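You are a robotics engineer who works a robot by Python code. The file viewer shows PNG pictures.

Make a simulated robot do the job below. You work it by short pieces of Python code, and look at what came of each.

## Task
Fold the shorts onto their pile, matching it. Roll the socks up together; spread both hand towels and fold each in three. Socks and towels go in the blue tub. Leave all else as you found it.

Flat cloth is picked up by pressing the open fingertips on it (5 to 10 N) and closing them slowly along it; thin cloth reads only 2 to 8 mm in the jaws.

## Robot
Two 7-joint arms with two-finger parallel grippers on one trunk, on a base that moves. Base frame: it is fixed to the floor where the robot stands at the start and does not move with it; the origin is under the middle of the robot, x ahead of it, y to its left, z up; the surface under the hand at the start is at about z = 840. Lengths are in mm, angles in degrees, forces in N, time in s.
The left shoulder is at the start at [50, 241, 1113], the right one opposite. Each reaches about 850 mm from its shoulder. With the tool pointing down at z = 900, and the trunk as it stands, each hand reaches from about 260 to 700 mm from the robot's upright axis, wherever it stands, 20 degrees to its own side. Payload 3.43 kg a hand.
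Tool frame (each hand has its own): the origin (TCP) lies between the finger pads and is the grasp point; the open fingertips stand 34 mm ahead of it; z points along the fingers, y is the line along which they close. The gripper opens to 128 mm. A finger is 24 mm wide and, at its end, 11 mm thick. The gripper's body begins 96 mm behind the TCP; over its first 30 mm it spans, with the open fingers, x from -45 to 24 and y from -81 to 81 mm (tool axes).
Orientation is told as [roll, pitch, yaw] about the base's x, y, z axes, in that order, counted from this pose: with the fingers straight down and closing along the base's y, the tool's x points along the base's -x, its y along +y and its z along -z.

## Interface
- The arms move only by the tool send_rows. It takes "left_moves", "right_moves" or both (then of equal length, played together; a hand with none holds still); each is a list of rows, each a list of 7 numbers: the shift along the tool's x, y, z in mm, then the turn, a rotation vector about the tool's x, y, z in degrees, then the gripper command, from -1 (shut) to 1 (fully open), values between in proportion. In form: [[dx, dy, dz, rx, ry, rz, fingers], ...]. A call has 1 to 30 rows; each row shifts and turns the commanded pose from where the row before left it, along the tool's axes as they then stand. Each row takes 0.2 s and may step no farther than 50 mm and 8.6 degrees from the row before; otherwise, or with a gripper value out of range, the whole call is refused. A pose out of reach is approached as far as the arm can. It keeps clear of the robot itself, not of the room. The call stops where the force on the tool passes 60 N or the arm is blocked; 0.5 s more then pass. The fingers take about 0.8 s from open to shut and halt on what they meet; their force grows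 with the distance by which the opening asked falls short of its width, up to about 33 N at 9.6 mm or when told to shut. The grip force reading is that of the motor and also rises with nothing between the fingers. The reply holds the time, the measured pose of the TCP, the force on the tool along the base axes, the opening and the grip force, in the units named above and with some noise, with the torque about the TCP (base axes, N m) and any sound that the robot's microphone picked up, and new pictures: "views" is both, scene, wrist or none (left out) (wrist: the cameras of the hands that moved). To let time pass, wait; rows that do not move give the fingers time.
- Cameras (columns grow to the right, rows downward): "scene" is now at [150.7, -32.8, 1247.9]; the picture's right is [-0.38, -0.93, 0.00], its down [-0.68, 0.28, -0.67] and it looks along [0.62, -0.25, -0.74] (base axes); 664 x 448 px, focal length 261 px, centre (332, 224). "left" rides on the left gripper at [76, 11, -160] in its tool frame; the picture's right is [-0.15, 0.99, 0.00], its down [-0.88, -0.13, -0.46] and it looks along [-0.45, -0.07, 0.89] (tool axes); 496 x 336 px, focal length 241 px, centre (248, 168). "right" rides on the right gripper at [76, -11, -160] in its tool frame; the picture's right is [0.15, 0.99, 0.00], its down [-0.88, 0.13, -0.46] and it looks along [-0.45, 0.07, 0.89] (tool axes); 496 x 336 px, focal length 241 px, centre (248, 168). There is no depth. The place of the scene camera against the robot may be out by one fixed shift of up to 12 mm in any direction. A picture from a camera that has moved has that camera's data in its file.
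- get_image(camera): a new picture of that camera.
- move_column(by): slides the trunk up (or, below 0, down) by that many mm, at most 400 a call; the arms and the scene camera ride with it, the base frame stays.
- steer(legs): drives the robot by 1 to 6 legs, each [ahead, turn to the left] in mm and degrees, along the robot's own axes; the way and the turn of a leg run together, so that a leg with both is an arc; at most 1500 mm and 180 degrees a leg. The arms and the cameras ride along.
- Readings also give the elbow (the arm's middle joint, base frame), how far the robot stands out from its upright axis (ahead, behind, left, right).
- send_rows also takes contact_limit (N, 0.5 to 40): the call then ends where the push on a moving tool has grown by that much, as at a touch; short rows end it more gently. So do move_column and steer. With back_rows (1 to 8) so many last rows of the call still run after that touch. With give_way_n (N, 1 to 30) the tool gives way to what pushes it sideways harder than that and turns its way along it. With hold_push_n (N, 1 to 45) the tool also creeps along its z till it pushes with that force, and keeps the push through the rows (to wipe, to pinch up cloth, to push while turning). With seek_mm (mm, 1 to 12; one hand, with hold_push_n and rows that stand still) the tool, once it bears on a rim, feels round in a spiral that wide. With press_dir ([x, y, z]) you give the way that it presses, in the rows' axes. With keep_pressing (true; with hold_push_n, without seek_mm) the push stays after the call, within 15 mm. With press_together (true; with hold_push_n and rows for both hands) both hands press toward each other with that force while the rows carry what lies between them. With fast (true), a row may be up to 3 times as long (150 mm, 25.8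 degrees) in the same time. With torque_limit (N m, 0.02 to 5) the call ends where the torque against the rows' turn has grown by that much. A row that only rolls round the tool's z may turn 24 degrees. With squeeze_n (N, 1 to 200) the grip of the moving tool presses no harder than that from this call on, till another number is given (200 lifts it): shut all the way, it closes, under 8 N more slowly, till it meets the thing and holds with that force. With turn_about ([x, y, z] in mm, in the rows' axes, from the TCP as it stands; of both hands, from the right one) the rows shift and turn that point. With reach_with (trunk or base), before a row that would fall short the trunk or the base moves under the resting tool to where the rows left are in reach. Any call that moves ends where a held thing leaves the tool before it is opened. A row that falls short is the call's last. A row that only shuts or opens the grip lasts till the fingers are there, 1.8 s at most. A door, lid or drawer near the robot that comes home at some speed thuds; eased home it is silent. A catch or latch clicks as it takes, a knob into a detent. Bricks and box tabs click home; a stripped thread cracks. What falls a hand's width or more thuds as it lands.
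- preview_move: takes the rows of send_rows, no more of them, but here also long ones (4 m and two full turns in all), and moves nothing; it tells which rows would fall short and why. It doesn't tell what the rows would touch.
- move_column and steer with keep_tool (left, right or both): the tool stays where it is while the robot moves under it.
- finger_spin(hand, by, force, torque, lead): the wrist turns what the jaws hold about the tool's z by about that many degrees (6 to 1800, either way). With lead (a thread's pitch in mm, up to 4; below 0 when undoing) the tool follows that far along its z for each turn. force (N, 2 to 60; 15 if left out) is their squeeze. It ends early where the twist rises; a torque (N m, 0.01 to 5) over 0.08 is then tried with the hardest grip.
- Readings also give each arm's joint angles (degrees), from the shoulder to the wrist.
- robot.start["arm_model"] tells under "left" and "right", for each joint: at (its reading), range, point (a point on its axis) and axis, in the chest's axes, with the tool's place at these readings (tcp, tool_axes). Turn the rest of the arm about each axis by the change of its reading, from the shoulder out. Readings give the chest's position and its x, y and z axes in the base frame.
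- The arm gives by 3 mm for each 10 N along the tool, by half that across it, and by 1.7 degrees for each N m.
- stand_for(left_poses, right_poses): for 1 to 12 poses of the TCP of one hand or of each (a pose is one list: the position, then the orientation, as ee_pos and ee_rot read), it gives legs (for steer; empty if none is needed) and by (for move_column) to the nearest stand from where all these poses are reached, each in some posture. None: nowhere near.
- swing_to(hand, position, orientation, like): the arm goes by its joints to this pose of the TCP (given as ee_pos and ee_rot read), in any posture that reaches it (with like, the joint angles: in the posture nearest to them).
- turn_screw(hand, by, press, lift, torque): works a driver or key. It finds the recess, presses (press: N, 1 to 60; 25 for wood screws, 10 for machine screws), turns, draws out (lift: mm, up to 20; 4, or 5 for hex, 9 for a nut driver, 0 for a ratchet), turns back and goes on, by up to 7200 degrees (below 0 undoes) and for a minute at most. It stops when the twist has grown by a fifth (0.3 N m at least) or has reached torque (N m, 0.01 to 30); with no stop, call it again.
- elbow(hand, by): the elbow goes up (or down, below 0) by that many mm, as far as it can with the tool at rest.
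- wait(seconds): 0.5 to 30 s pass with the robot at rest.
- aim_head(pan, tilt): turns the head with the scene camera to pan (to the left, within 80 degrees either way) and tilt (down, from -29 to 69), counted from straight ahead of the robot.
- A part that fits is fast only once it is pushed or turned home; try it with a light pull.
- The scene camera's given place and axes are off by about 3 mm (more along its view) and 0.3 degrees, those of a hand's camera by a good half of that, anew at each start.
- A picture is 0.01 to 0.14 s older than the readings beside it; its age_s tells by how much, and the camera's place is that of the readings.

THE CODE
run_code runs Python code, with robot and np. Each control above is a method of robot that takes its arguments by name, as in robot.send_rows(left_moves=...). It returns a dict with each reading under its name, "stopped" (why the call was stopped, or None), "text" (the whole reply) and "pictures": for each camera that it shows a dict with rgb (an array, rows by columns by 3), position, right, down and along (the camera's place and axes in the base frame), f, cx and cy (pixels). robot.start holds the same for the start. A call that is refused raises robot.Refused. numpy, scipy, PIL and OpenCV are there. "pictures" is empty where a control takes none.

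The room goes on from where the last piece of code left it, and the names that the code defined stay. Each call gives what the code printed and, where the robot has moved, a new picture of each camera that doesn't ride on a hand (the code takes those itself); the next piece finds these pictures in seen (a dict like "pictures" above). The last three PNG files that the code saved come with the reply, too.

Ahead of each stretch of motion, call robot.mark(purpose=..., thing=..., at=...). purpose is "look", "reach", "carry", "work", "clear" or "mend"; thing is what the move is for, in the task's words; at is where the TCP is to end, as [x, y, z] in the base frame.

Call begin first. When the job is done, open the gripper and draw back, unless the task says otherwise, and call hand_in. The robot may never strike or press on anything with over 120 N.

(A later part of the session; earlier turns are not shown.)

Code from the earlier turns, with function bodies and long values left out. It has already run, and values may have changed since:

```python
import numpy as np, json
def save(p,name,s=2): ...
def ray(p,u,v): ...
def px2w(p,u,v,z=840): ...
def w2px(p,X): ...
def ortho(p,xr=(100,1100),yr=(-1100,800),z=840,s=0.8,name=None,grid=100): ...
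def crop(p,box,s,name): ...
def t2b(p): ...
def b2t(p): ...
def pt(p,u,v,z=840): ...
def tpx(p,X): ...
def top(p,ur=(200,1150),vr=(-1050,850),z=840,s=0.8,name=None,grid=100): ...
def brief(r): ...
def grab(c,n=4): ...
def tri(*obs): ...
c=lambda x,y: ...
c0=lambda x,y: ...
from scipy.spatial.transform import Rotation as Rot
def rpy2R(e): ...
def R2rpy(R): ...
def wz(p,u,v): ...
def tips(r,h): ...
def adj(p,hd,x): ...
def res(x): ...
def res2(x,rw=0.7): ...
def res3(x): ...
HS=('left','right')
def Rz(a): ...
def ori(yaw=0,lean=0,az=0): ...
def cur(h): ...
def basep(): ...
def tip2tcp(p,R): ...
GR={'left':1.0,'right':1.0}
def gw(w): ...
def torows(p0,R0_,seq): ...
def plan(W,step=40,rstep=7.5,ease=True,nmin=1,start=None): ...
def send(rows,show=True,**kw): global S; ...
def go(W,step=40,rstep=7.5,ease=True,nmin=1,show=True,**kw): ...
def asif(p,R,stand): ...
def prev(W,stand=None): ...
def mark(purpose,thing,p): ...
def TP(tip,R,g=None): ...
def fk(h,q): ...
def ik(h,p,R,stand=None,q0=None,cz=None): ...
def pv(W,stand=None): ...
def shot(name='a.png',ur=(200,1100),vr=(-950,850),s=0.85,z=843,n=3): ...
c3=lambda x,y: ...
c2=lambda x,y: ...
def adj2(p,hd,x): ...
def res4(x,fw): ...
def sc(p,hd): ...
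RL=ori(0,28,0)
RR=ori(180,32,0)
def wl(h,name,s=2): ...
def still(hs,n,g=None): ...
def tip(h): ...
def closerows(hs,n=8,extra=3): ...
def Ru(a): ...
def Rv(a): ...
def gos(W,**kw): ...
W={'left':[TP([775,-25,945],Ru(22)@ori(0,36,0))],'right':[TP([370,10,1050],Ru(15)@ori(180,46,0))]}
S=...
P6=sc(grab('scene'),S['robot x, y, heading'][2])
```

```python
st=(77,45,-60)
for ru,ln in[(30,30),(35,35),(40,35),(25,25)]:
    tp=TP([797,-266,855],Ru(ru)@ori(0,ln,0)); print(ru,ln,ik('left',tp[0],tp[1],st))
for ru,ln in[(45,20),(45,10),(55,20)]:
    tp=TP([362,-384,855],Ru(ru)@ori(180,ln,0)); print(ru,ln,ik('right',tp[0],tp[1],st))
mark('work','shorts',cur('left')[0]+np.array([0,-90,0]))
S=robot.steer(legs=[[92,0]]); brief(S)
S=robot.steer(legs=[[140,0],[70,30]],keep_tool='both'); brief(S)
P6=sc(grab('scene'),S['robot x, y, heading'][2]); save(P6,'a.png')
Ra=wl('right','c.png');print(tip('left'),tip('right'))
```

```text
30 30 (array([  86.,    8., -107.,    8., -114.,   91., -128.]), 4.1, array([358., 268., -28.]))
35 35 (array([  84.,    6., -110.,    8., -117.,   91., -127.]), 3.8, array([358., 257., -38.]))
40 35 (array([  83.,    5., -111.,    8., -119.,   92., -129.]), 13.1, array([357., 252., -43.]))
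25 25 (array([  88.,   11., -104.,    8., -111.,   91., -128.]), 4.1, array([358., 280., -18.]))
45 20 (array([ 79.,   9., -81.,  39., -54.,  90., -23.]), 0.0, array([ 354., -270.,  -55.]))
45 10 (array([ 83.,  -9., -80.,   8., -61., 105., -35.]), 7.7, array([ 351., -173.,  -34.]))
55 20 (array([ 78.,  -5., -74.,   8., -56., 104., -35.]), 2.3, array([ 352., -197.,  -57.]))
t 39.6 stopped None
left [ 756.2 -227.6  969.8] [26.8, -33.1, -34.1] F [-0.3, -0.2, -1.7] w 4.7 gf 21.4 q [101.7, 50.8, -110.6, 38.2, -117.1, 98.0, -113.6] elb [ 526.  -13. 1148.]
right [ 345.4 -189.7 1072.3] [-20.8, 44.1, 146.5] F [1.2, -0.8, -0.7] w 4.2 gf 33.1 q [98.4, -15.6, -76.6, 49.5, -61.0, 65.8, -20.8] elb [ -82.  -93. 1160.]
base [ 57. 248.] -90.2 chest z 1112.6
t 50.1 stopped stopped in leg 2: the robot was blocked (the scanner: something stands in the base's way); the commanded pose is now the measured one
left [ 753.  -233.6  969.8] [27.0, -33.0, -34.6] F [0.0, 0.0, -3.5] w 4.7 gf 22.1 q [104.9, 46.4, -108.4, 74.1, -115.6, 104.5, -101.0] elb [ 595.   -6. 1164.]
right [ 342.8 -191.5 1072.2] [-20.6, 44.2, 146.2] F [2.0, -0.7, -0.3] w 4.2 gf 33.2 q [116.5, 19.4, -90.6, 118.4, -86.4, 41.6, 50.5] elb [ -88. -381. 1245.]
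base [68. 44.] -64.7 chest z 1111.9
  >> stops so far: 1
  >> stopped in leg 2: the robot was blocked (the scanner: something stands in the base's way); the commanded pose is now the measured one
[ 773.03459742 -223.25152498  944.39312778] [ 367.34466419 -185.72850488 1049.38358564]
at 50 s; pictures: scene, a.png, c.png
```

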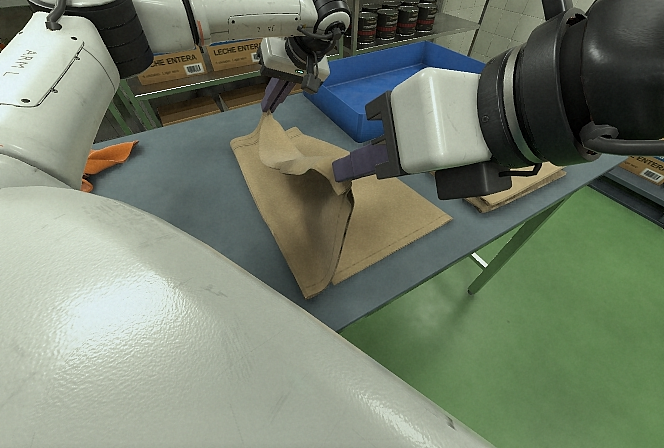

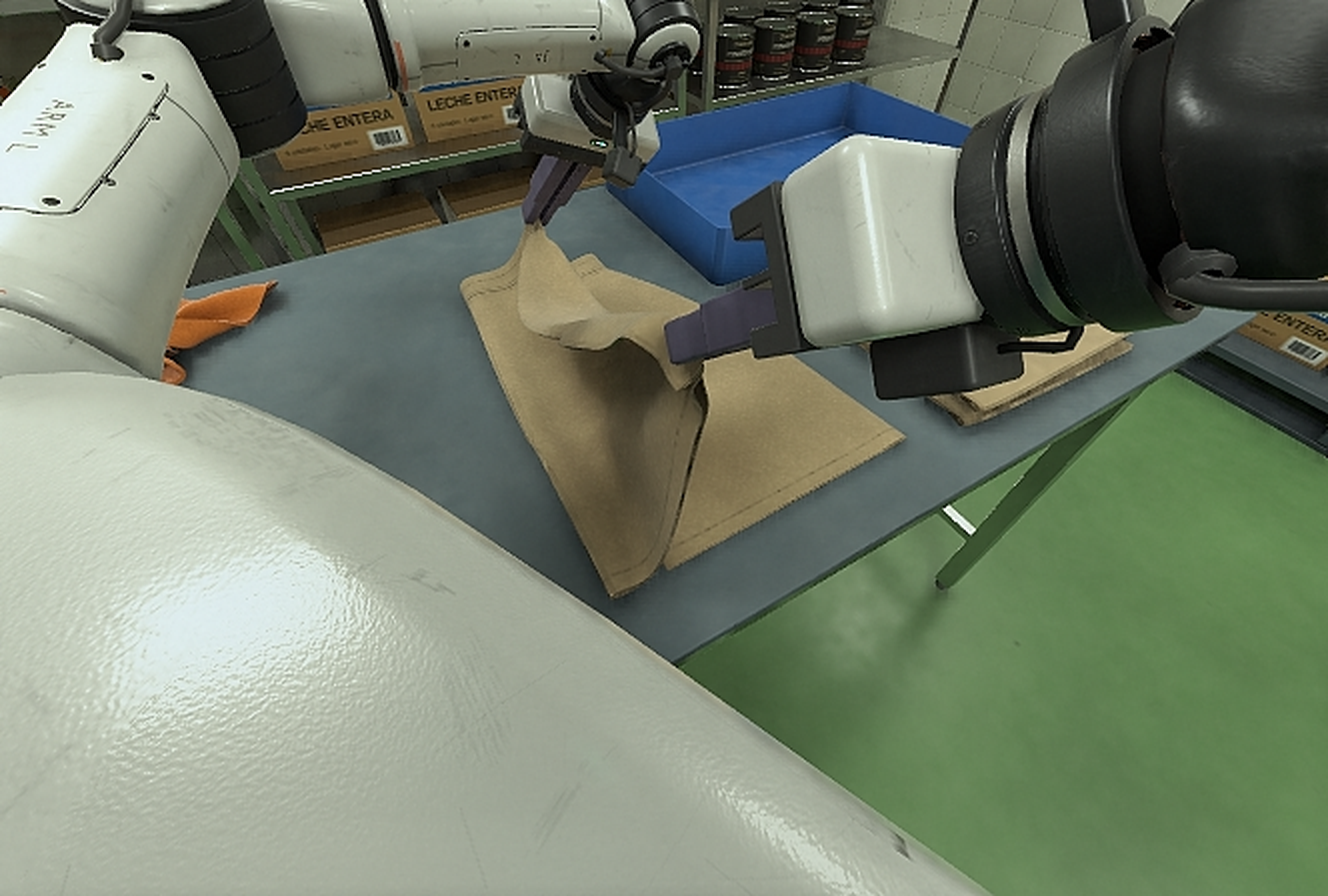

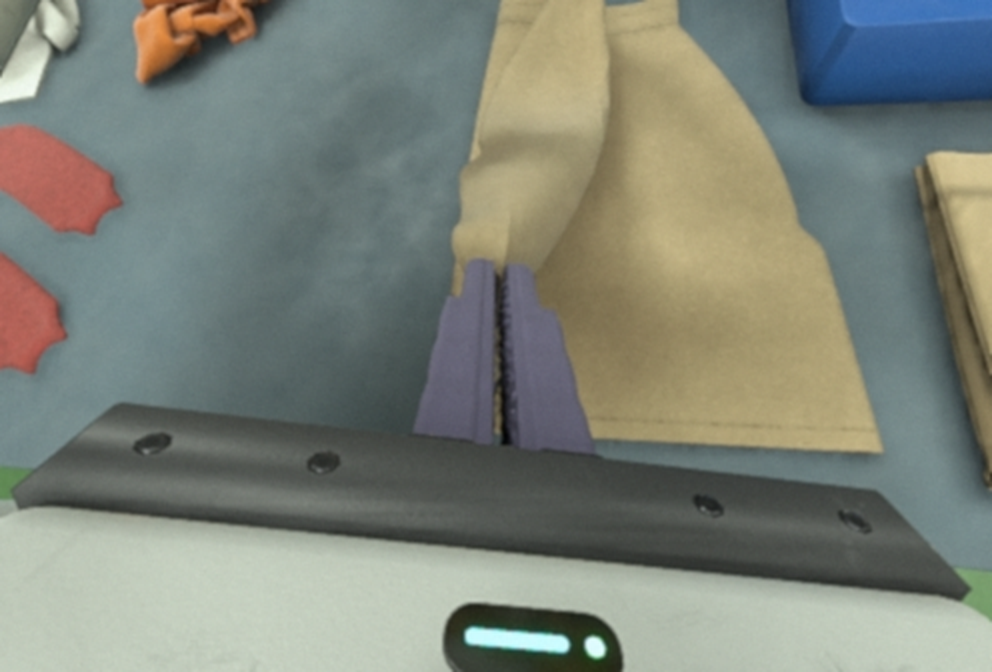

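```python
print('hem R',pt(Ra,441,225.5,843).round(),pt(P6,906/2,437/2,843).round(),'waist R',pt(P6,592/2,254/2,843).round(),'fold',pt(P6,613/2,597/2,846).round(),pt(P6,461/2,285/2,850).round(),'inner R',pt(P6,668/2,570/2,843).round())
for ru,ln in[(25,30),(30,35),(25,36)]:
    tp=TP([797,-268,857],Ru(ru)@ori(0,ln,0)); print(ru,ln,ik('left',tp[0],tp[1]),pv({'left':[tp]})[:120])
for ru,ln in[(40,25),(45,30),(35,25)]:
    tp=TP([362,-386,857],Ru(ru)@ori(180,ln,0)); print(ru,ln,ik('right',tp[0],tp[1]),pv({'right':[tp]})[:120])
```

```text
hem R [ 345. -439.  843.] [ 344. -443.  843.] waist R [ 827. -312.  843.] fold [ 338. -107.  846.] [ 832. -121.  850.] inner R [ 338. -158.  843.]
25 30 (array([  91.,   30., -107.,   38., -112.,   94., -113.]), 0.0, array([328., 379.,   0.])) every row is in reach
30 35 (array([  90.,   27., -110.,   39., -116.,   95., -113.]), 0.0, array([334., 367.,  -6.])) every row is in reach
25 36 (array([  92.,   33., -110.,   49., -116.,   93., -106.]), 0.0, array([320., 395.,   4.])) every row is in reach
40 25 (array([ 79.,   6., -78.,  43., -59.,  84., -22.]), 0.1, array([ 355., -252.,  -56.])) every row is in reach
45 30 (array([ 75.,   9., -76.,  46., -57.,  81., -22.]), 0.0, array([ 351., -269.,  -74.])) every row is in reach
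35 25 (array([ 80.,   8., -81.,  51., -61.,  79., -19.]), 0.0, array([ 356., -267.,  -48.])) every row is in reach
at 50 s; pictures: scene
```

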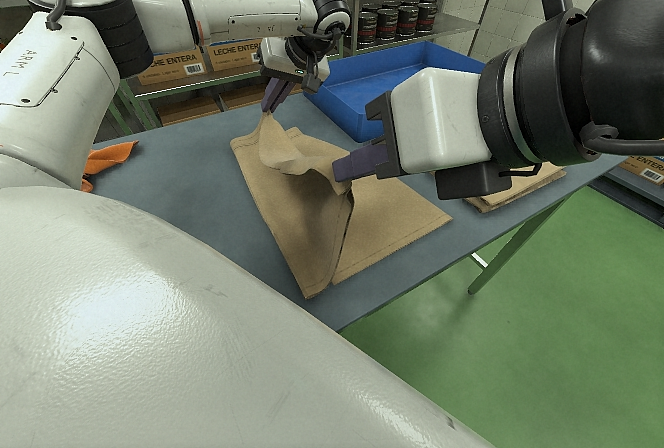

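```python
RLe=Ru(22)@ori(0,33,0);RRe=Ru(40)@ori(180,25,0)
W={'left':[TP([778,-238,933],Ru(22)@ori(0,35,0)),TP([790,-260,895],RLe),TP([798,-268,864],RLe)],
   'right':[TP([366,-290,1010],Ru(28)@ori(180,36,0)),TP([363,-366,915],RRe),TP([362,-388,866],RRe)]}
mark('work','shorts',W['left'][-1][0])
gos(W,step=30)
P6=shot('b.png',ur=(250,900),vr=(-550,100),s=1.4,z=846); crop(P6,(180,60,520,330),4,'a.png')
Ra=wl('right','c.png');print(tip('left'),tip('right'))
```

```text
t 52.9 stopped None
left [ 778.3 -279.   890.9] [25.5, -30.7, -32.5] F [-2.0, -0.6, -2.6] w 4.7 gf 22.2 q [93.7, 35.0, -108.0, 50.1, -114.4, 92.9, -105.9] elb [ 569.  -66. 1123.]
right [ 348.2 -407.7  889.7] [-42.4, 19.1, 144.6] F [2.2, 0.4, 2.1] w 3.9 gf 32.5 q [82.5, 6.3, -85.6, 43.2, -52.0, 81.8, -23.3] elb [  -8. -387. 1073.]
base [68. 44.] -64.7 chest z 1111.9
  >> left joints allow a turn about the tool's z of: [60.0, -290.0]
  >> right joints allow a turn about the tool's z of: [210.0, -150.0]
  >> stops so far: 1
[ 797.01043811 -268.44575401  864.51293976] [ 362.60163615 -388.12393411  865.97471259]
at 53 s; pictures: scene, b.png, a.png, c.png
```

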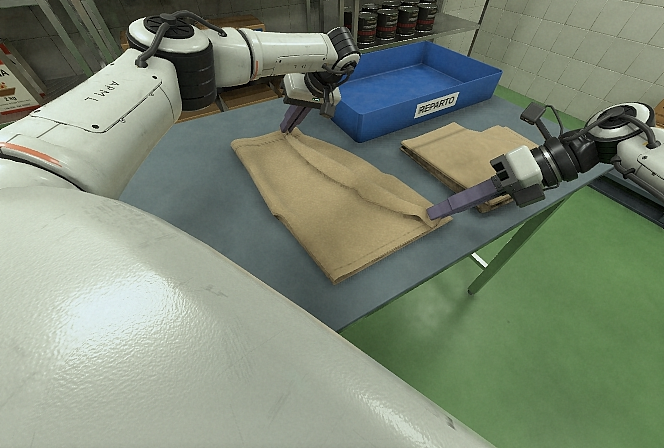

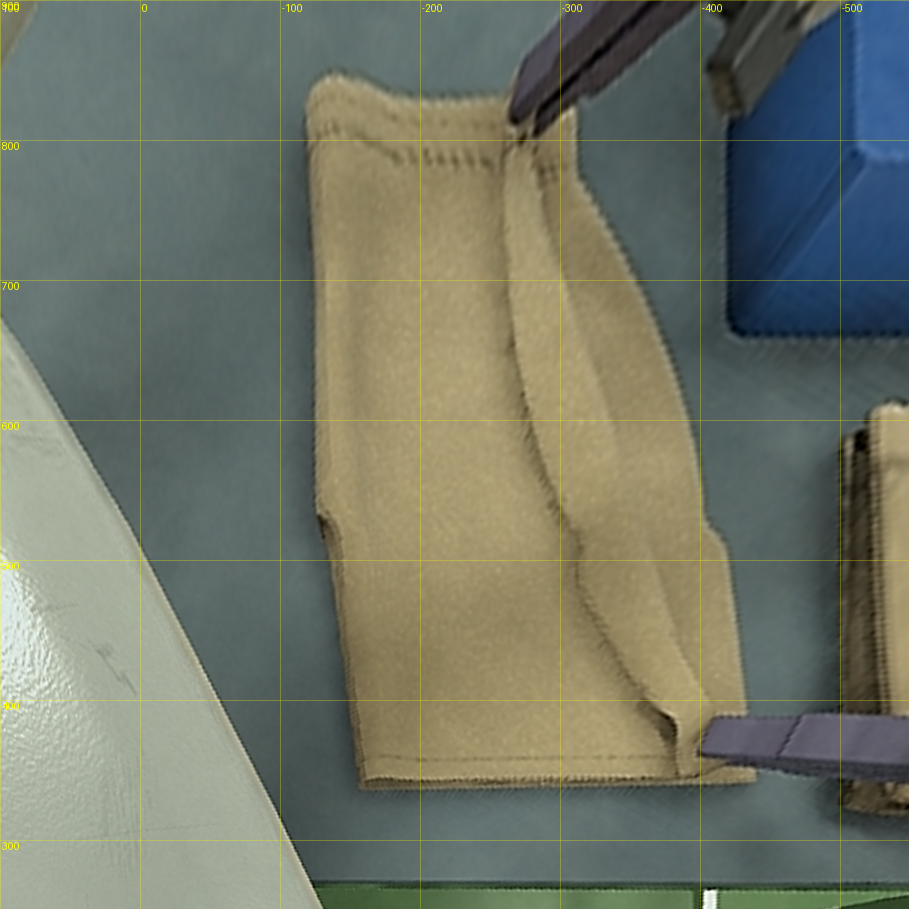

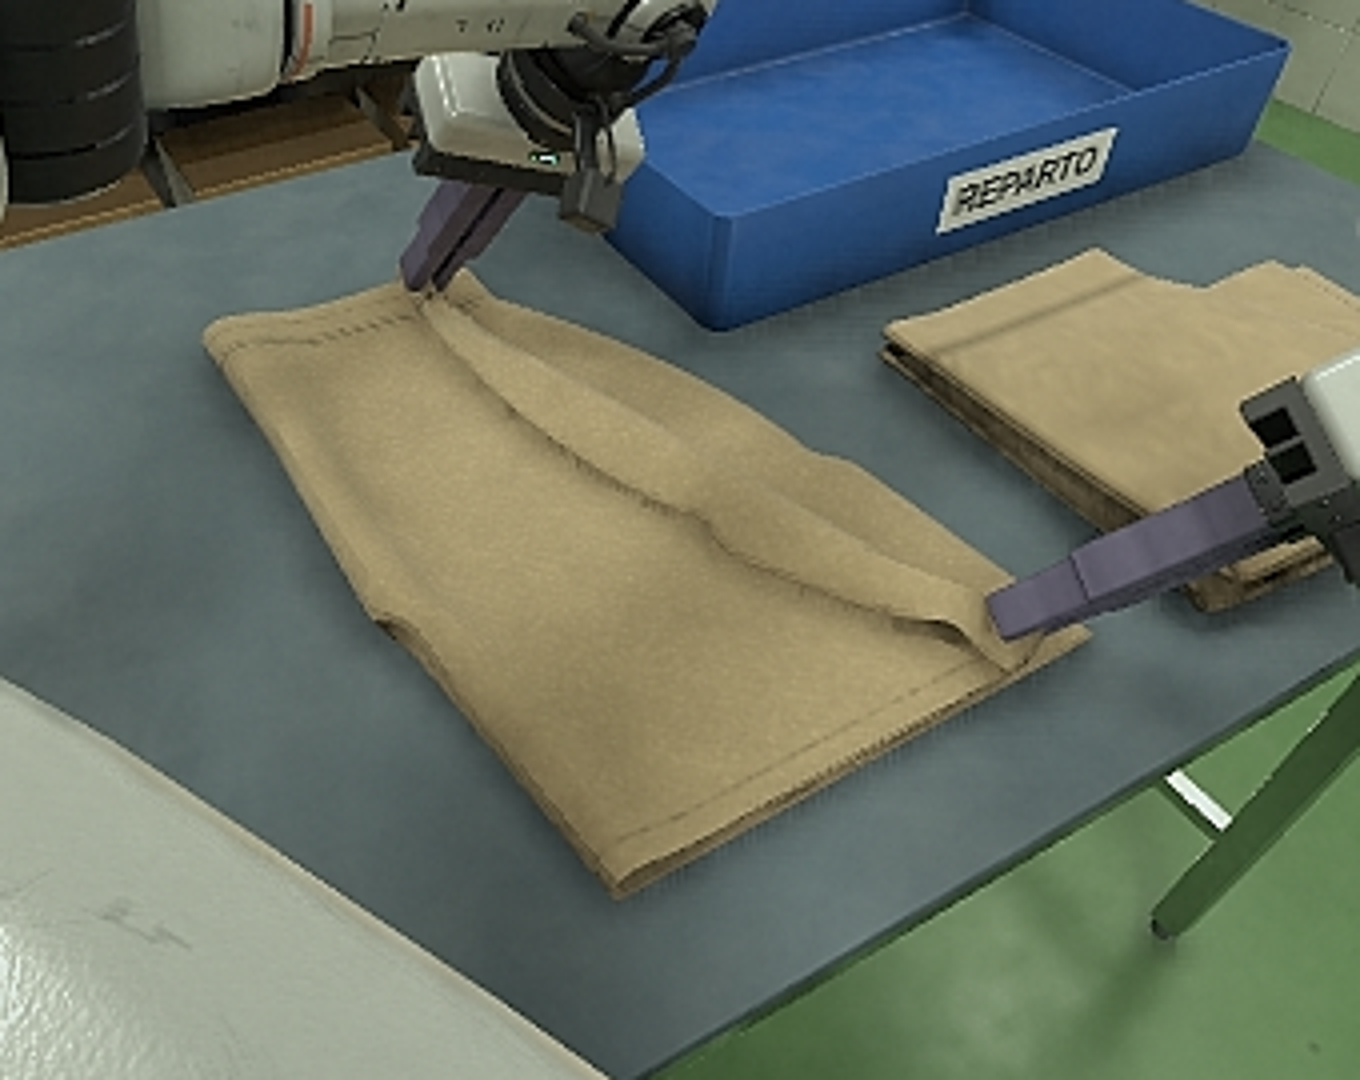

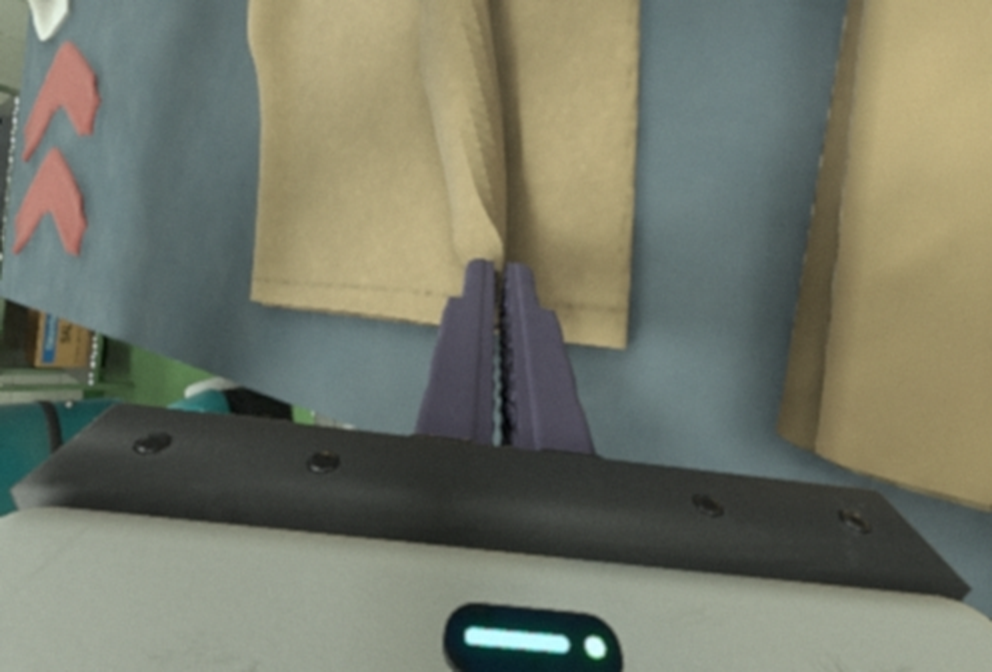

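```python
RL2=Ru(5)@ori(0,30,0);RR2=Ru(5)@ori(180,20,0)
W={'left':[TP([797,-270,864],Ru(15)@ori(0,32,0),gw(24)),TP([796,-285,861],RL2,gw(30)),TP([795,-335,862],RL2,gw(30)),TP([790,-345,905],RL2,gw(30))],
   'right':[TP([362,-390,866],Ru(25)@ori(180,23,0),gw(24)),TP([362,-405,859],RR2,gw(30)),TP([362,-460,859],RR2,gw(30)),TP([362,-465,905],RR2,gw(30))]}
mark('clear','shorts',W['left'][-1][0])
gos(W,step=15,rstep=5)
P6=shot('b.png',ur=(250,900),vr=(-550,100),s=1.4,z=846); crop(P6,(180,60,520,330),4,'a.png')
Ra=wl('right','c.png');print(tip('left'),tip('right'))
```

```text
t 56.4 stopped None
left [ 774.8 -347.4  933.6] [5.9, -29.5, -21.8] F [-0.5, 0.1, -1.8] w 28.9 gf 0.0 q [96.3, 31.1, -101.1, 41.0, -110.5, 85.5, -106.1] elb [ 556.  -83. 1140.]
right [ 350.7 -468.3  936.5] [-5.8, 19.7, 159.3] F [0.2, 0.2, -1.0] w 29.6 gf 0.1 q [97.5, 7.3, -95.4, 56.5, -70.5, 72.9, -16.4] elb [ -13. -389. 1152.]
base [68. 44.] -64.7 chest z 1113.5
  >> left joints allow a turn about the tool's z of: [60.0, -280.0]
  >> right joints allow a turn about the tool's z of: [210.0, -150.0]
  >> stops so far: 1
[ 791.61924792 -344.82456379  904.16466107] [ 362.22480203 -465.20269499  904.65386998]
at 56 s; pictures: scene, b.png, a.png, c.png
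```

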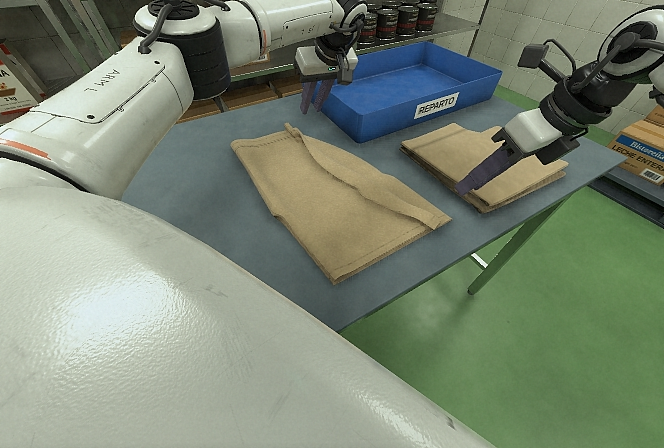

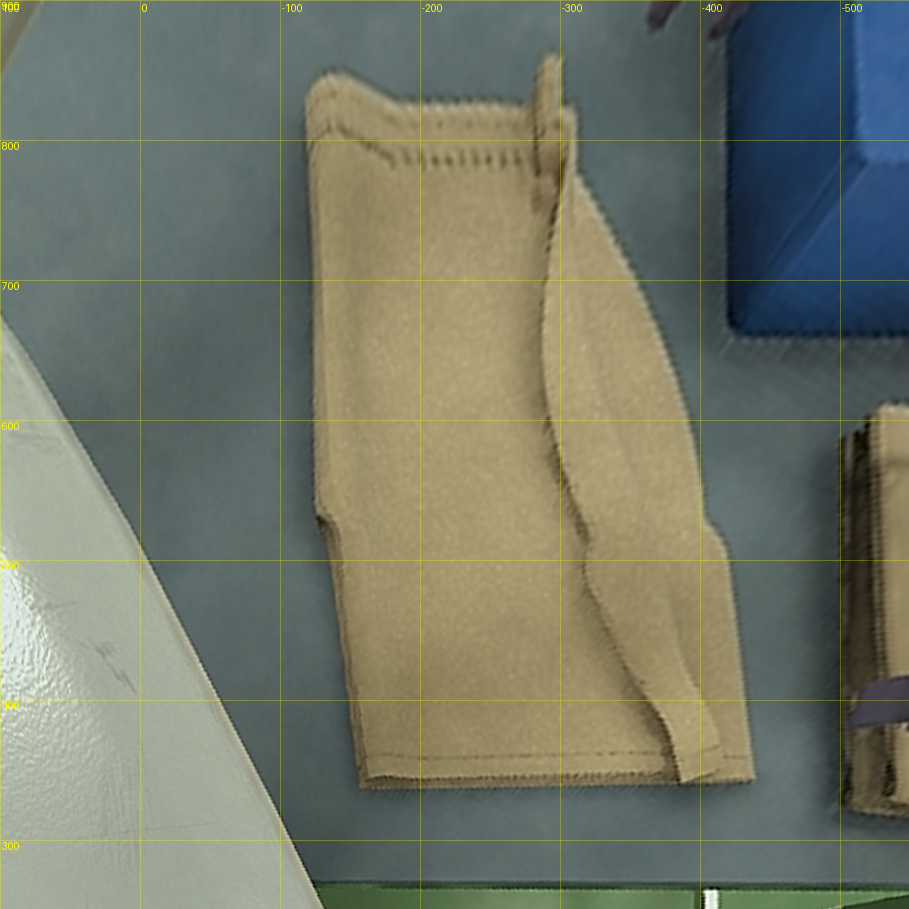

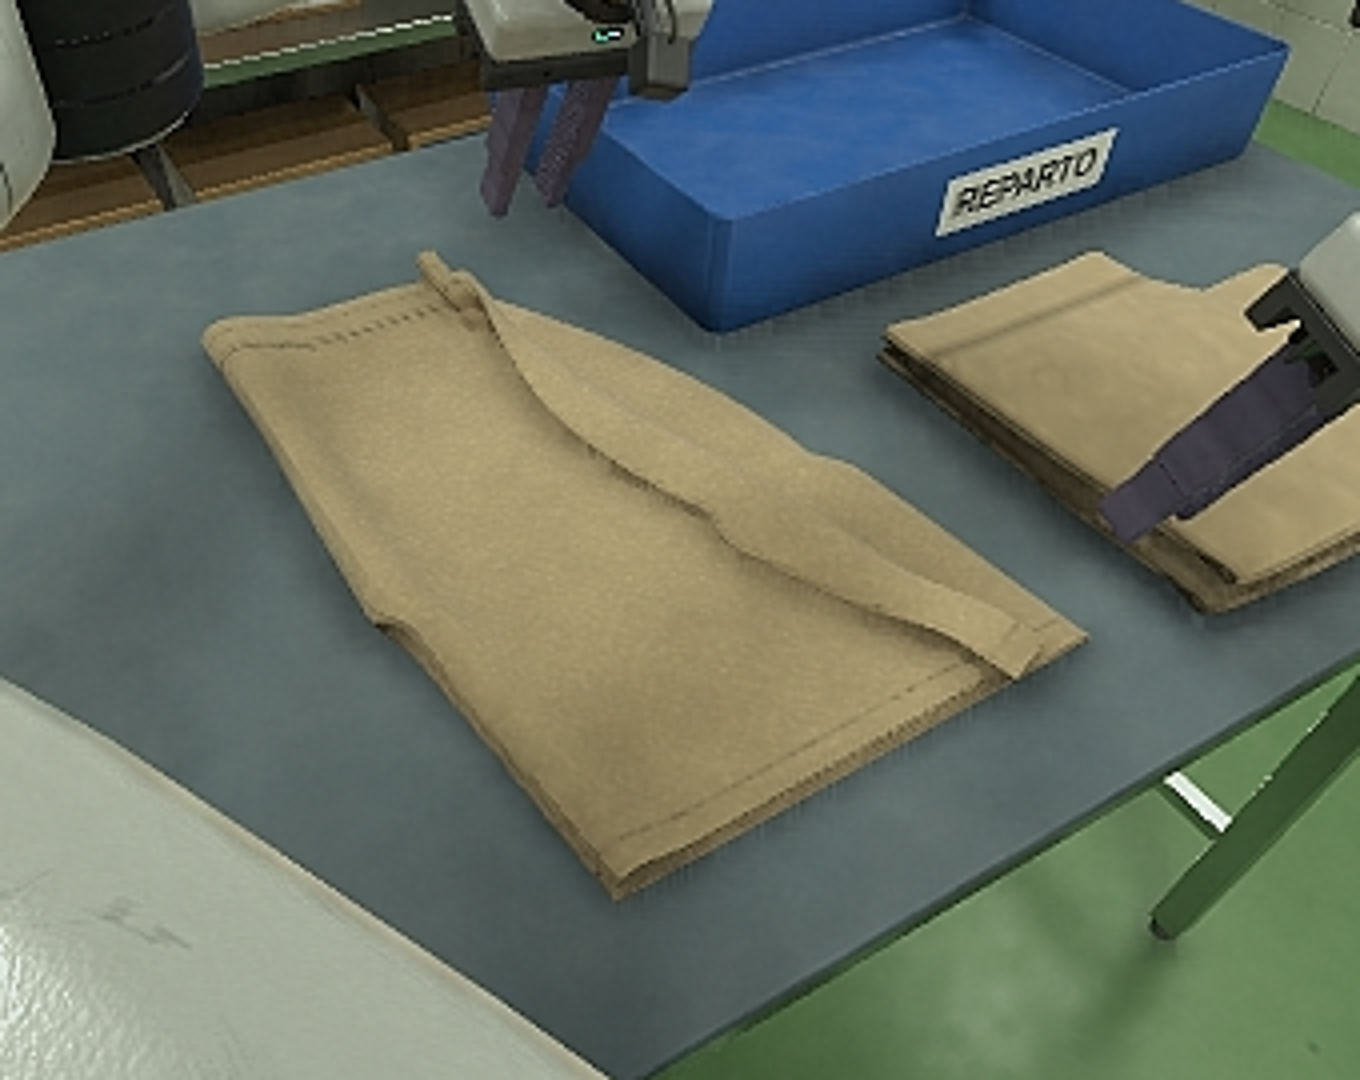

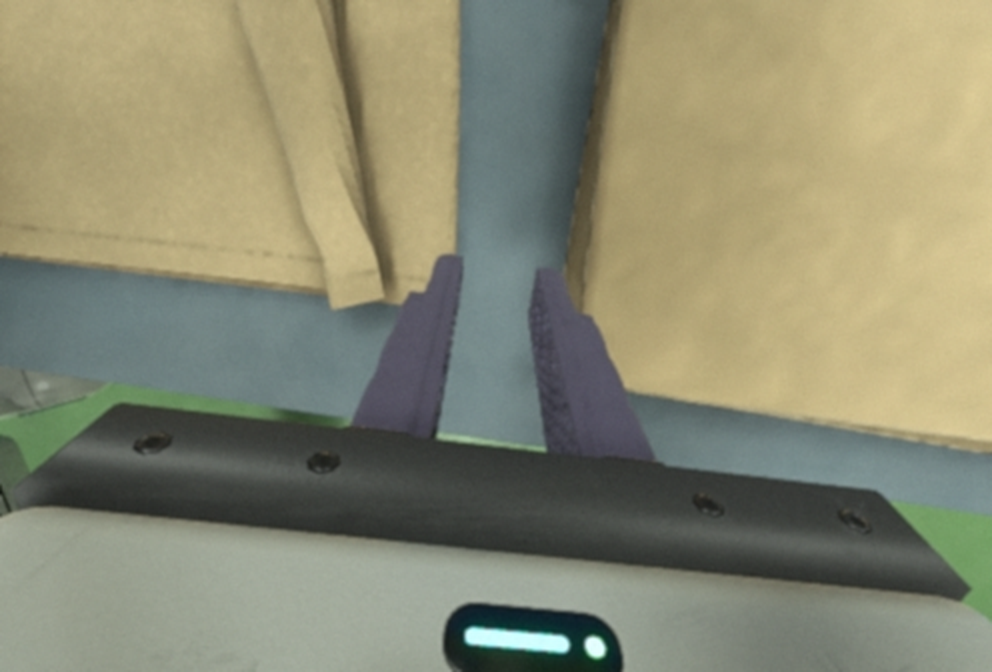

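```python
def FP(p,R,w,side):  # pose from the inner tip edge of one finger (side = sign along tool y)
    return (np.asarray(p,float)-R@np.array([0,side*w/2,34]),R,gw(w))
Rp=Ru(-4)@ori(0,3,0)
W={'left':[FP([640,-272,885],Ru(-2)@ori(0,12,0),110,1),FP([565,-276,858],Rp,126,1),FP([565,-281,846.5],Rp,126,1)]}
mark('mend','shorts',W['left'][-1][0])
gos(W,step=35)
La=wl('left','c.png')
W={'left':[FP([565,-345,846.5],Rp,90,1),FP([565,-385,850],Rp,70,1)]}
gos(W,step=12)
P6=shot('b.png',ur=(250,900),vr=(-550,100),s=1.4,z=846); crop(P6,(180,60,520,330),4,'a.png')
La=wl('left','c.png')
```

```text
t 58.5 stopped None
left [ 562.3 -341.9  885.1] [-3.7, -3.4, -18.5] F [0.4, 1.6, 0.1] w 125.1 gf 0.2 q [90.9, 43.0, -90.3, 80.1, -93.4, 87.6, -78.0] elb [ 590.  -29. 1117.]
right [ 350.6 -468.1  936.8] [-5.8, 19.7, 159.3] F [0.2, 0.3, -0.5] w 29.6 gf 0.0 q [97.5, 7.3, -95.4, 56.5, -70.5, 72.9, -16.5] elb [ -13. -389. 1152.]
base [68. 44.] -64.7 chest z 1113.5
  >> left joints allow a turn about the tool's z of: [90.0, -250.0]
  >> stops so far: 1
t 60.8 stopped None
left [ 563.3 -417.4  886.1] [-4.0, -2.9, -18.6] F [-0.1, 1.1, -2.0] w 69.7 gf 0.2 q [90.6, 27.2, -89.6, 54.8, -93.0, 87.0, -87.5] elb [ 543. -100. 1117.]
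right [ 350.7 -468.2  936.7] [-5.8, 19.7, 159.3] F [0.5, 0.2, -0.7] w 29.6 gf 0.1 q [97.5, 7.3, -95.4, 56.5, -70.5, 72.9, -16.5] elb [ -12. -389. 1152.]
base [68. 44.] -64.7 chest z 1113.5
  >> left joints allow a turn about the tool's z of: [80.0, -260.0]
  >> stops so far: 1
at 61 s; pictures: scene, b.png, a.png, c.png
```

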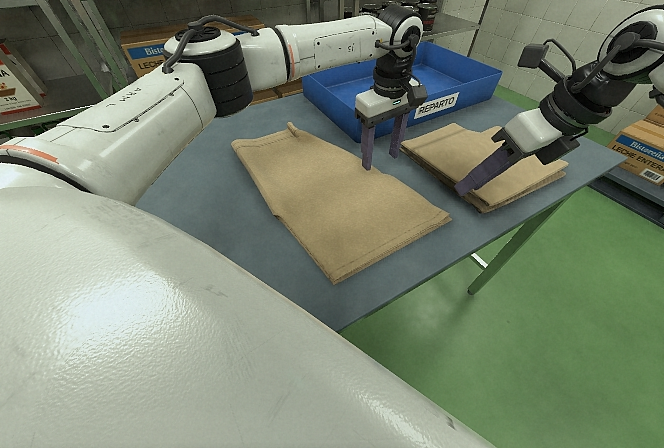

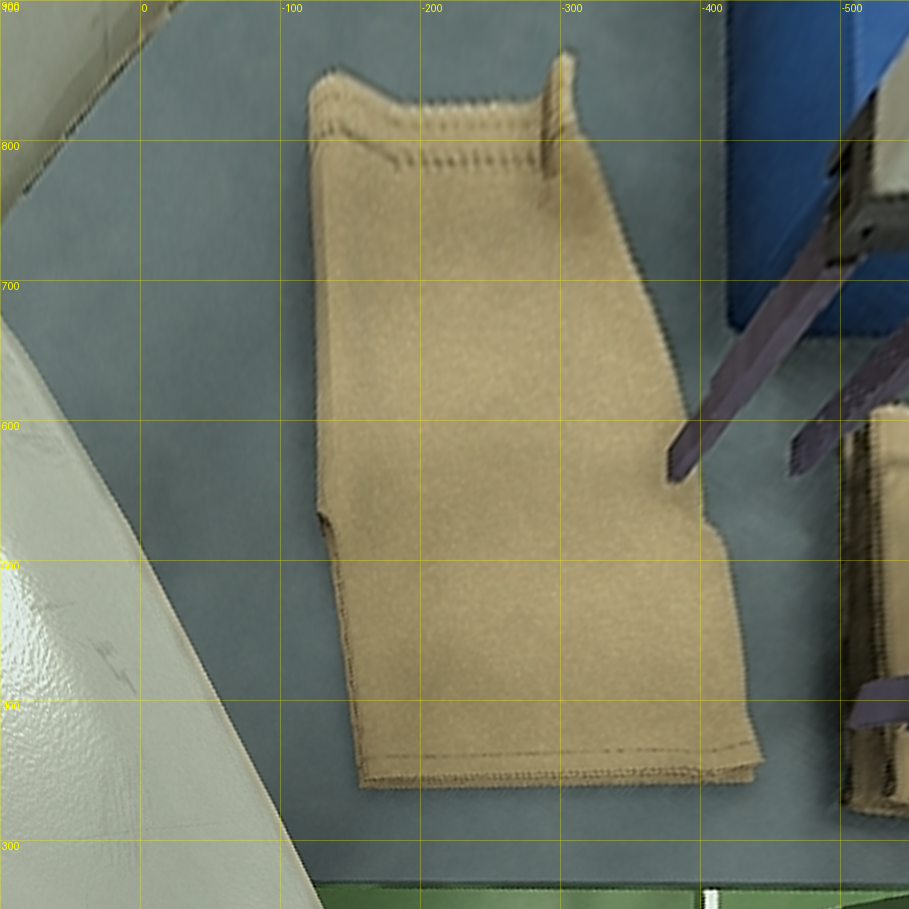

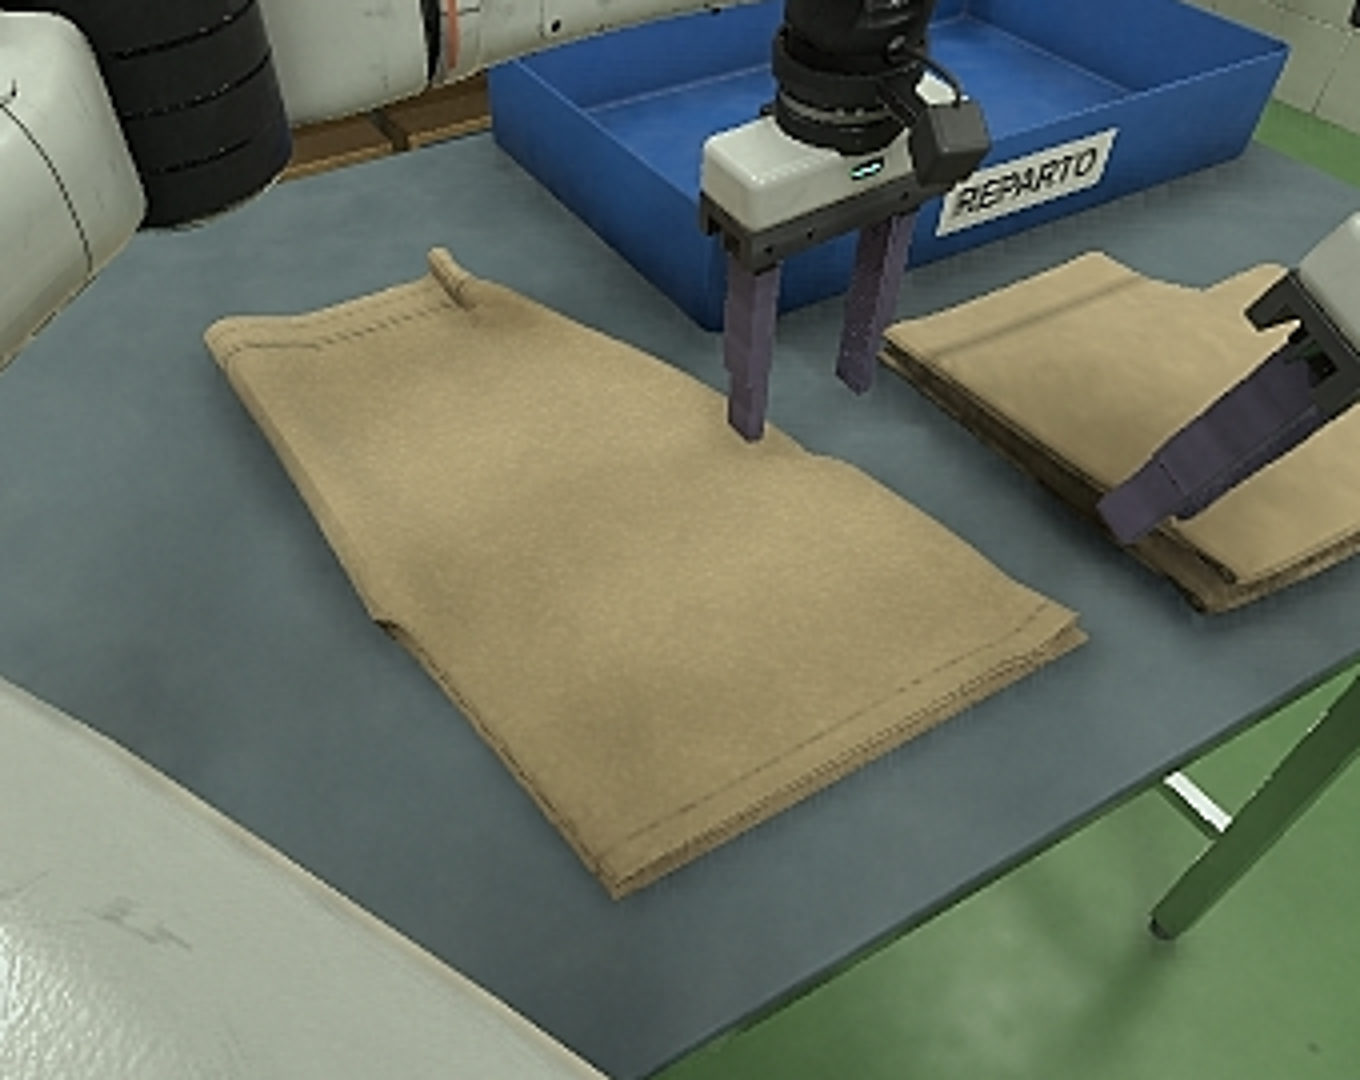

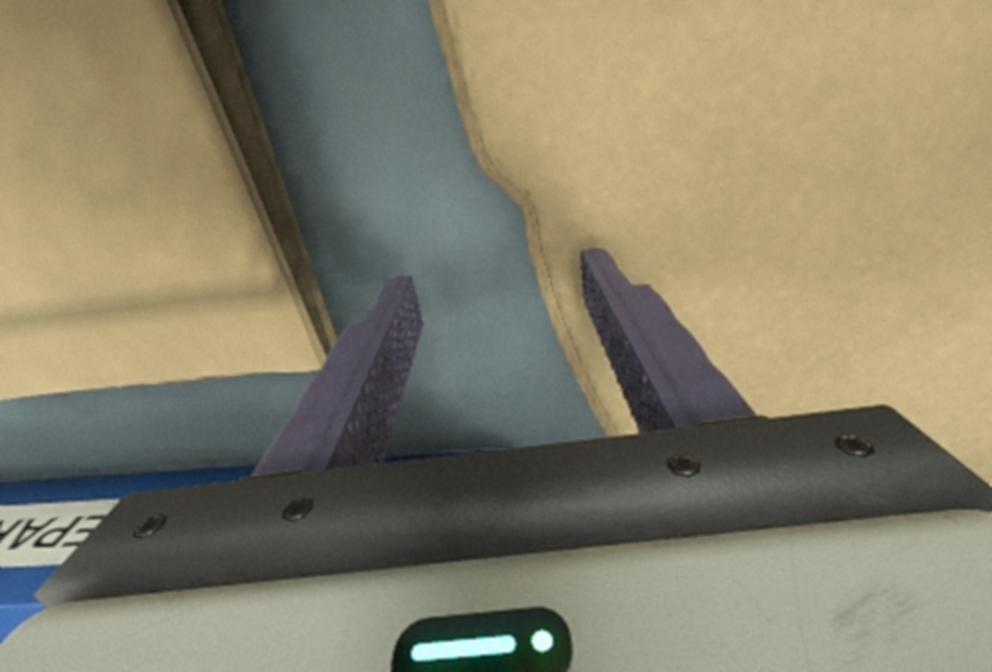

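```python
for st in[(20,-330,-15),(20,-380,-8)]:
  print(st)
  for h,yaw,ru,pp in(('left',90,-10,[(543,-145,846),(560,-330,1150),(590,-525,1130),(325,-525,875)]),('right',-90,10,[(543,-380,846),(560,-565,1150),(590,-760,1130),(325,-760,875)])):
    q=None
    for i,p in enumerate(pp):
        R=Ru(ru)@ori(yaw,0,0)
        if i in(1,2): R=Rv(-30)@R
        tp=TP(p,R); o=ik(h,tp[0],tp[1],st,q); q=o[0]; print(h,p,o)
```

```text
(20, -330, -15)
left (543, -145, 846) (array([ 89.,  67., -89., 103., -84.,  83., -40.]), 0.0, array([190., 518.,  -3.]))
left (560, -330, 1150) (array([122.,  35., -80.,  97., -88.,  98., -15.]), 0.0, array([275., 402., 142.]))
left (590, -525, 1130) (array([118.,  -1., -85.,  59., -94.,  91., -18.]), 0.0, array([322., 218., 149.]))
left (325, -525, 875) (array([ 97.,   3., -91., 101., -88.,  79.,  24.]), 0.0, array([358., 235.,  36.]))
right (543, -380, 846) (array([ 94.,  -3., -98.,  56., -74.,  78., -47.]), 0.0, array([ 358., -204.,   20.]))
right (560, -565, 1150) (array([120.,  30., -85.,  78., -78.,  84., -55.]), 0.0, array([ 292., -377.,  140.]))
right (590, -760, 1130) (array([114.,  37., -85.,  53., -77.,  87., -88.]), 0.0, array([ 286., -411.,  108.]))
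right (325, -760, 875) (array([101.,  73., -98., 107., -77.,  88., -71.]), 0.0, array([ 158., -532.,   19.]))
(20, -380, -8)
left (543, -145, 846) (array([ 88.,  61., -88.,  95., -83.,  84., -49.]), 0.0, array([218., 502.,  -4.]))
left (560, -330, 1150) (array([120.,  34., -79.,  95., -87.,  96., -22.]), 0.0, array([280., 400., 136.]))
left (590, -525, 1130) (array([118.,  -0., -84.,  62., -93.,  89., -21.]), 0.0, array([322., 219., 148.]))
left (325, -525, 875) (array([ 98.,   4., -92., 106., -86.,  78.,  20.]), 0.0, array([358., 243.,  41.]))
right (543, -380, 846) (array([ 95.,   0., -99.,  62., -75.,  77., -39.]), 0.0, array([ 359., -224.,   24.]))
right (560, -565, 1150) (array([122.,  34., -86.,  86., -79.,  85., -45.]), 0.0, array([ 277., -397.,  143.]))
right (590, -760, 1130) (array([117.,  48., -87.,  71., -79.,  87., -75.]), 0.0, array([ 247., -459.,  102.]))
right (325, -760, 875) (array([ 104.,   82., -100.,  119.,  -78.,   88.,  -61.]), 0.0, array([ 111., -546.,   12.]))
at 61 s; pictures: none, as the robot has not moved
```

```python
st=(20,-370,-10)
RL=Ru(-10)@ori(90);RR=Ru(10)@ori(-90)
a=asif(*TP([543,-145,965],RL)[:2],st);b=asif(*TP([543,-380,965],RR)[:2],st)
pl,Rl_=cur('left');pr,Rr_=cur('right')
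W={'left':[(pl+[0,15,45],Rl_,gw(64)),(a[0],a[1],gw(56))],'right':[(pr+[0,10,25],None,gw(36)),(b[0],b[1],gw(56))]}
W['right'][0]=(W['right'][0][0],Rr_,gw(36))
mark('reach','shorts',[543,-145,995])
if gos(W,step=46,rstep=8):
    robot.aim_head(pan=-8,tilt=50)
    S=robot.steer(legs=[[-60,0],[0,-29],[470,0],[0,85]]); brief(S)
    P7=shot('b.png',ur=(250,1000),vr=(-950,100),s=1.2,z=846)
```

```text
t 62.9 stopped None
left [ 559.8 -249.5  998.2] [-0.2, 10.1, 16.6] F [-0.1, -0.5, 0.0] w 55.6 gf 0.1 q [100.4, 60.1, -82.6, 92.6, -76.6, 98.9, -44.7] elb [ 615.   62. 1145.]
right [ 357.2 -391.6  998.5] [0.3, 10.1, -163.5] F [0.1, -0.9, -0.4] w 57.2 gf 0.1 q [105.2, -2.2, -92.1, 54.9, -69.5, 88.8, -42.0] elb [  29. -359. 1192.]
base [68. 44.] -64.7 chest z 1111.7
  >> left joints allow a turn about the tool's z of: [120.0, -220.0]
  >> right joints allow a turn about the tool's z of: [230.0, -130.0]
  >> stops so far: 1
t 72.9 stopped None
left [ 530.8 -131.9  997.6] [-0.2, 10.1, 73.1] F [-1.3, 0.4, -2.7] w 55.6 gf 0.0 q [100.2, 60.2, -82.5, 92.7, -76.7, 98.8, -44.7] elb [ 301.   87. 1145.]
right [ 538.3 -379.7  998.2] [0.3, 10.1, -107.0] F [-0.4, 0.8, 0.3] w 57.2 gf 0.0 q [105.1, -2.1, -92.1, 54.9, -69.5, 88.8, -42.0] elb [ 330. -634. 1192.]
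base [  16. -378.] -8.0 chest z 1111.7
  >> stops so far: 1
at 73 s; pictures: scene, b.png
```

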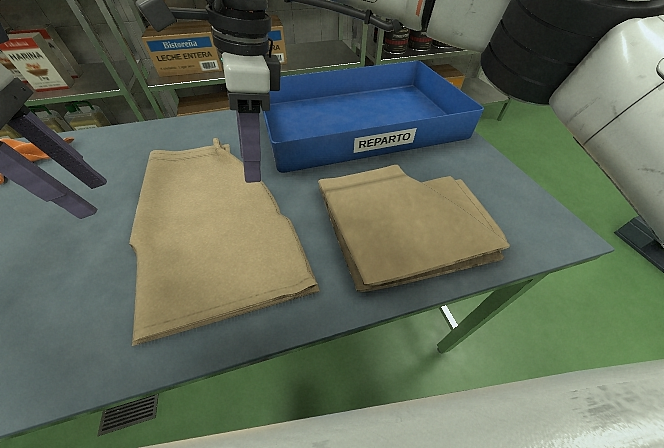

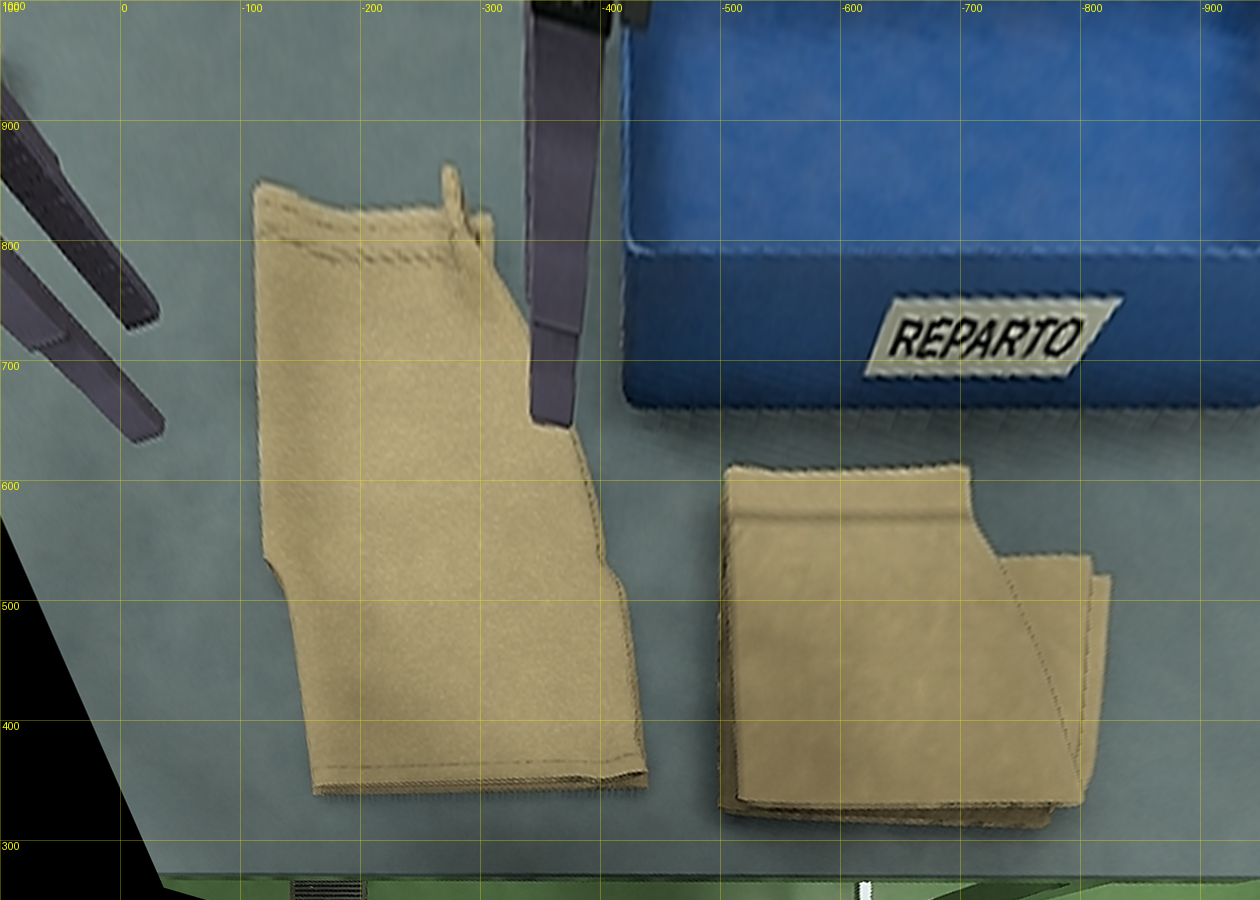

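```python
import datetime; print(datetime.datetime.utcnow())
RL=Ru(-6)@ori(90);RR=Ru(6)@ori(-90)
W={'left':[TP([547,-150,890],RL,gw(60)),TP([547,-150,853],RL)],'right':[TP([547,-375,890],RR,gw(60)),TP([547,-375,851],RR)]}
mark('reach','shorts',W['left'][-1][0])
def pinch(hs,force=8,n=6,settle=5):
    send(still(hs,settle),show=False,hold_push_n=force)
    print('pressed',[(h,tip(h).round(1),S[h+'_force']) for h in hs])
    rows={h:[[0.1*(-1)**i,0,0,0,0,0,float(g)] for i,g in enumerate(np.linspace(GR[h],-1,n+1)[1:])]+[[0,0,0,0,0,0,-1]] for h in hs}
    send(rows,hold_push_n=force); print([tip(h).round(1) for h in hs])
if gos(W,step=35):
    pinch(HS,9,8)
    La=wl('left','a.png');Ra=wl('right','c.png')
    P7=shot('b.png',ur=(250,1000),vr=(-950,100),s=1.2,z=846)
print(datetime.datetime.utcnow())
```

```text
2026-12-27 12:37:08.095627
t 74.3 stopped None
left [ 546.8 -146.5  886.2] [0.2, 6.2, 71.3] F [0.9, -1.0, 0.5] w 59.8 gf 0.0 q [89.1, 56.7, -87.1, 92.7, -85.8, 87.9, -45.8] elb [ 318.   73. 1110.]
right [ 547.3 -378.7  884.4] [-0.2, 5.9, -108.8] F [0.8, 0.8, 1.5] w 60.3 gf 0.0 q [95.5, -5.3, -98.9, 53.4, -76.0, 81.4, -40.7] elb [ 339. -619. 1138.]
base [  15. -378.] -8.0 chest z 1111.7
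  >> left joints allow a turn about the tool's z of: [120.0, -220.0]
  >> right joints allow a turn about the tool's z of: [220.0, -130.0]
  >> stops so far: 1
pressed [('left', array([ 546.8, -150.8,  845.8]), [1.6, 2.1, 7.5]), ('right', array([ 546.9, -374.4,  846. ]), [0.3, -0.9, 8.5])]
t 80.6 stopped None
left [ 546.6 -149.2  879.9] [-0.2, 5.9, 71.0] F [-0.3, 0.8, 8.9] w 7.3 gf 27.9 q [88.2, 56.3, -87.3, 92.8, -86.7, 87.1, -45.7] elb [ 320.   72. 1107.]
right [ 546.4 -377.1  879.9] [0.5, 6.3, -108.7] F [2.5, 1.5, 9.3] w 10.9 gf 33.2 q [95.0, -5.0, -99.1, 54.4, -76.6, 80.1, -40.1] elb [ 340. -620. 1135.]
base [  15. -378.] -8.0 chest z 1111.8
  >> left joints allow a turn about the tool's z of: [120.0, -210.0]
  >> right joints allow a turn about the tool's z of: [220.0, -130.0]
  >> stops so far: 1
[array([ 546.8, -152.7,  846.1]), array([ 546.7, -373.4,  846.1])]
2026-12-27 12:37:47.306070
at 81 s; pictures: scene, a.png, c.png, b.png
```

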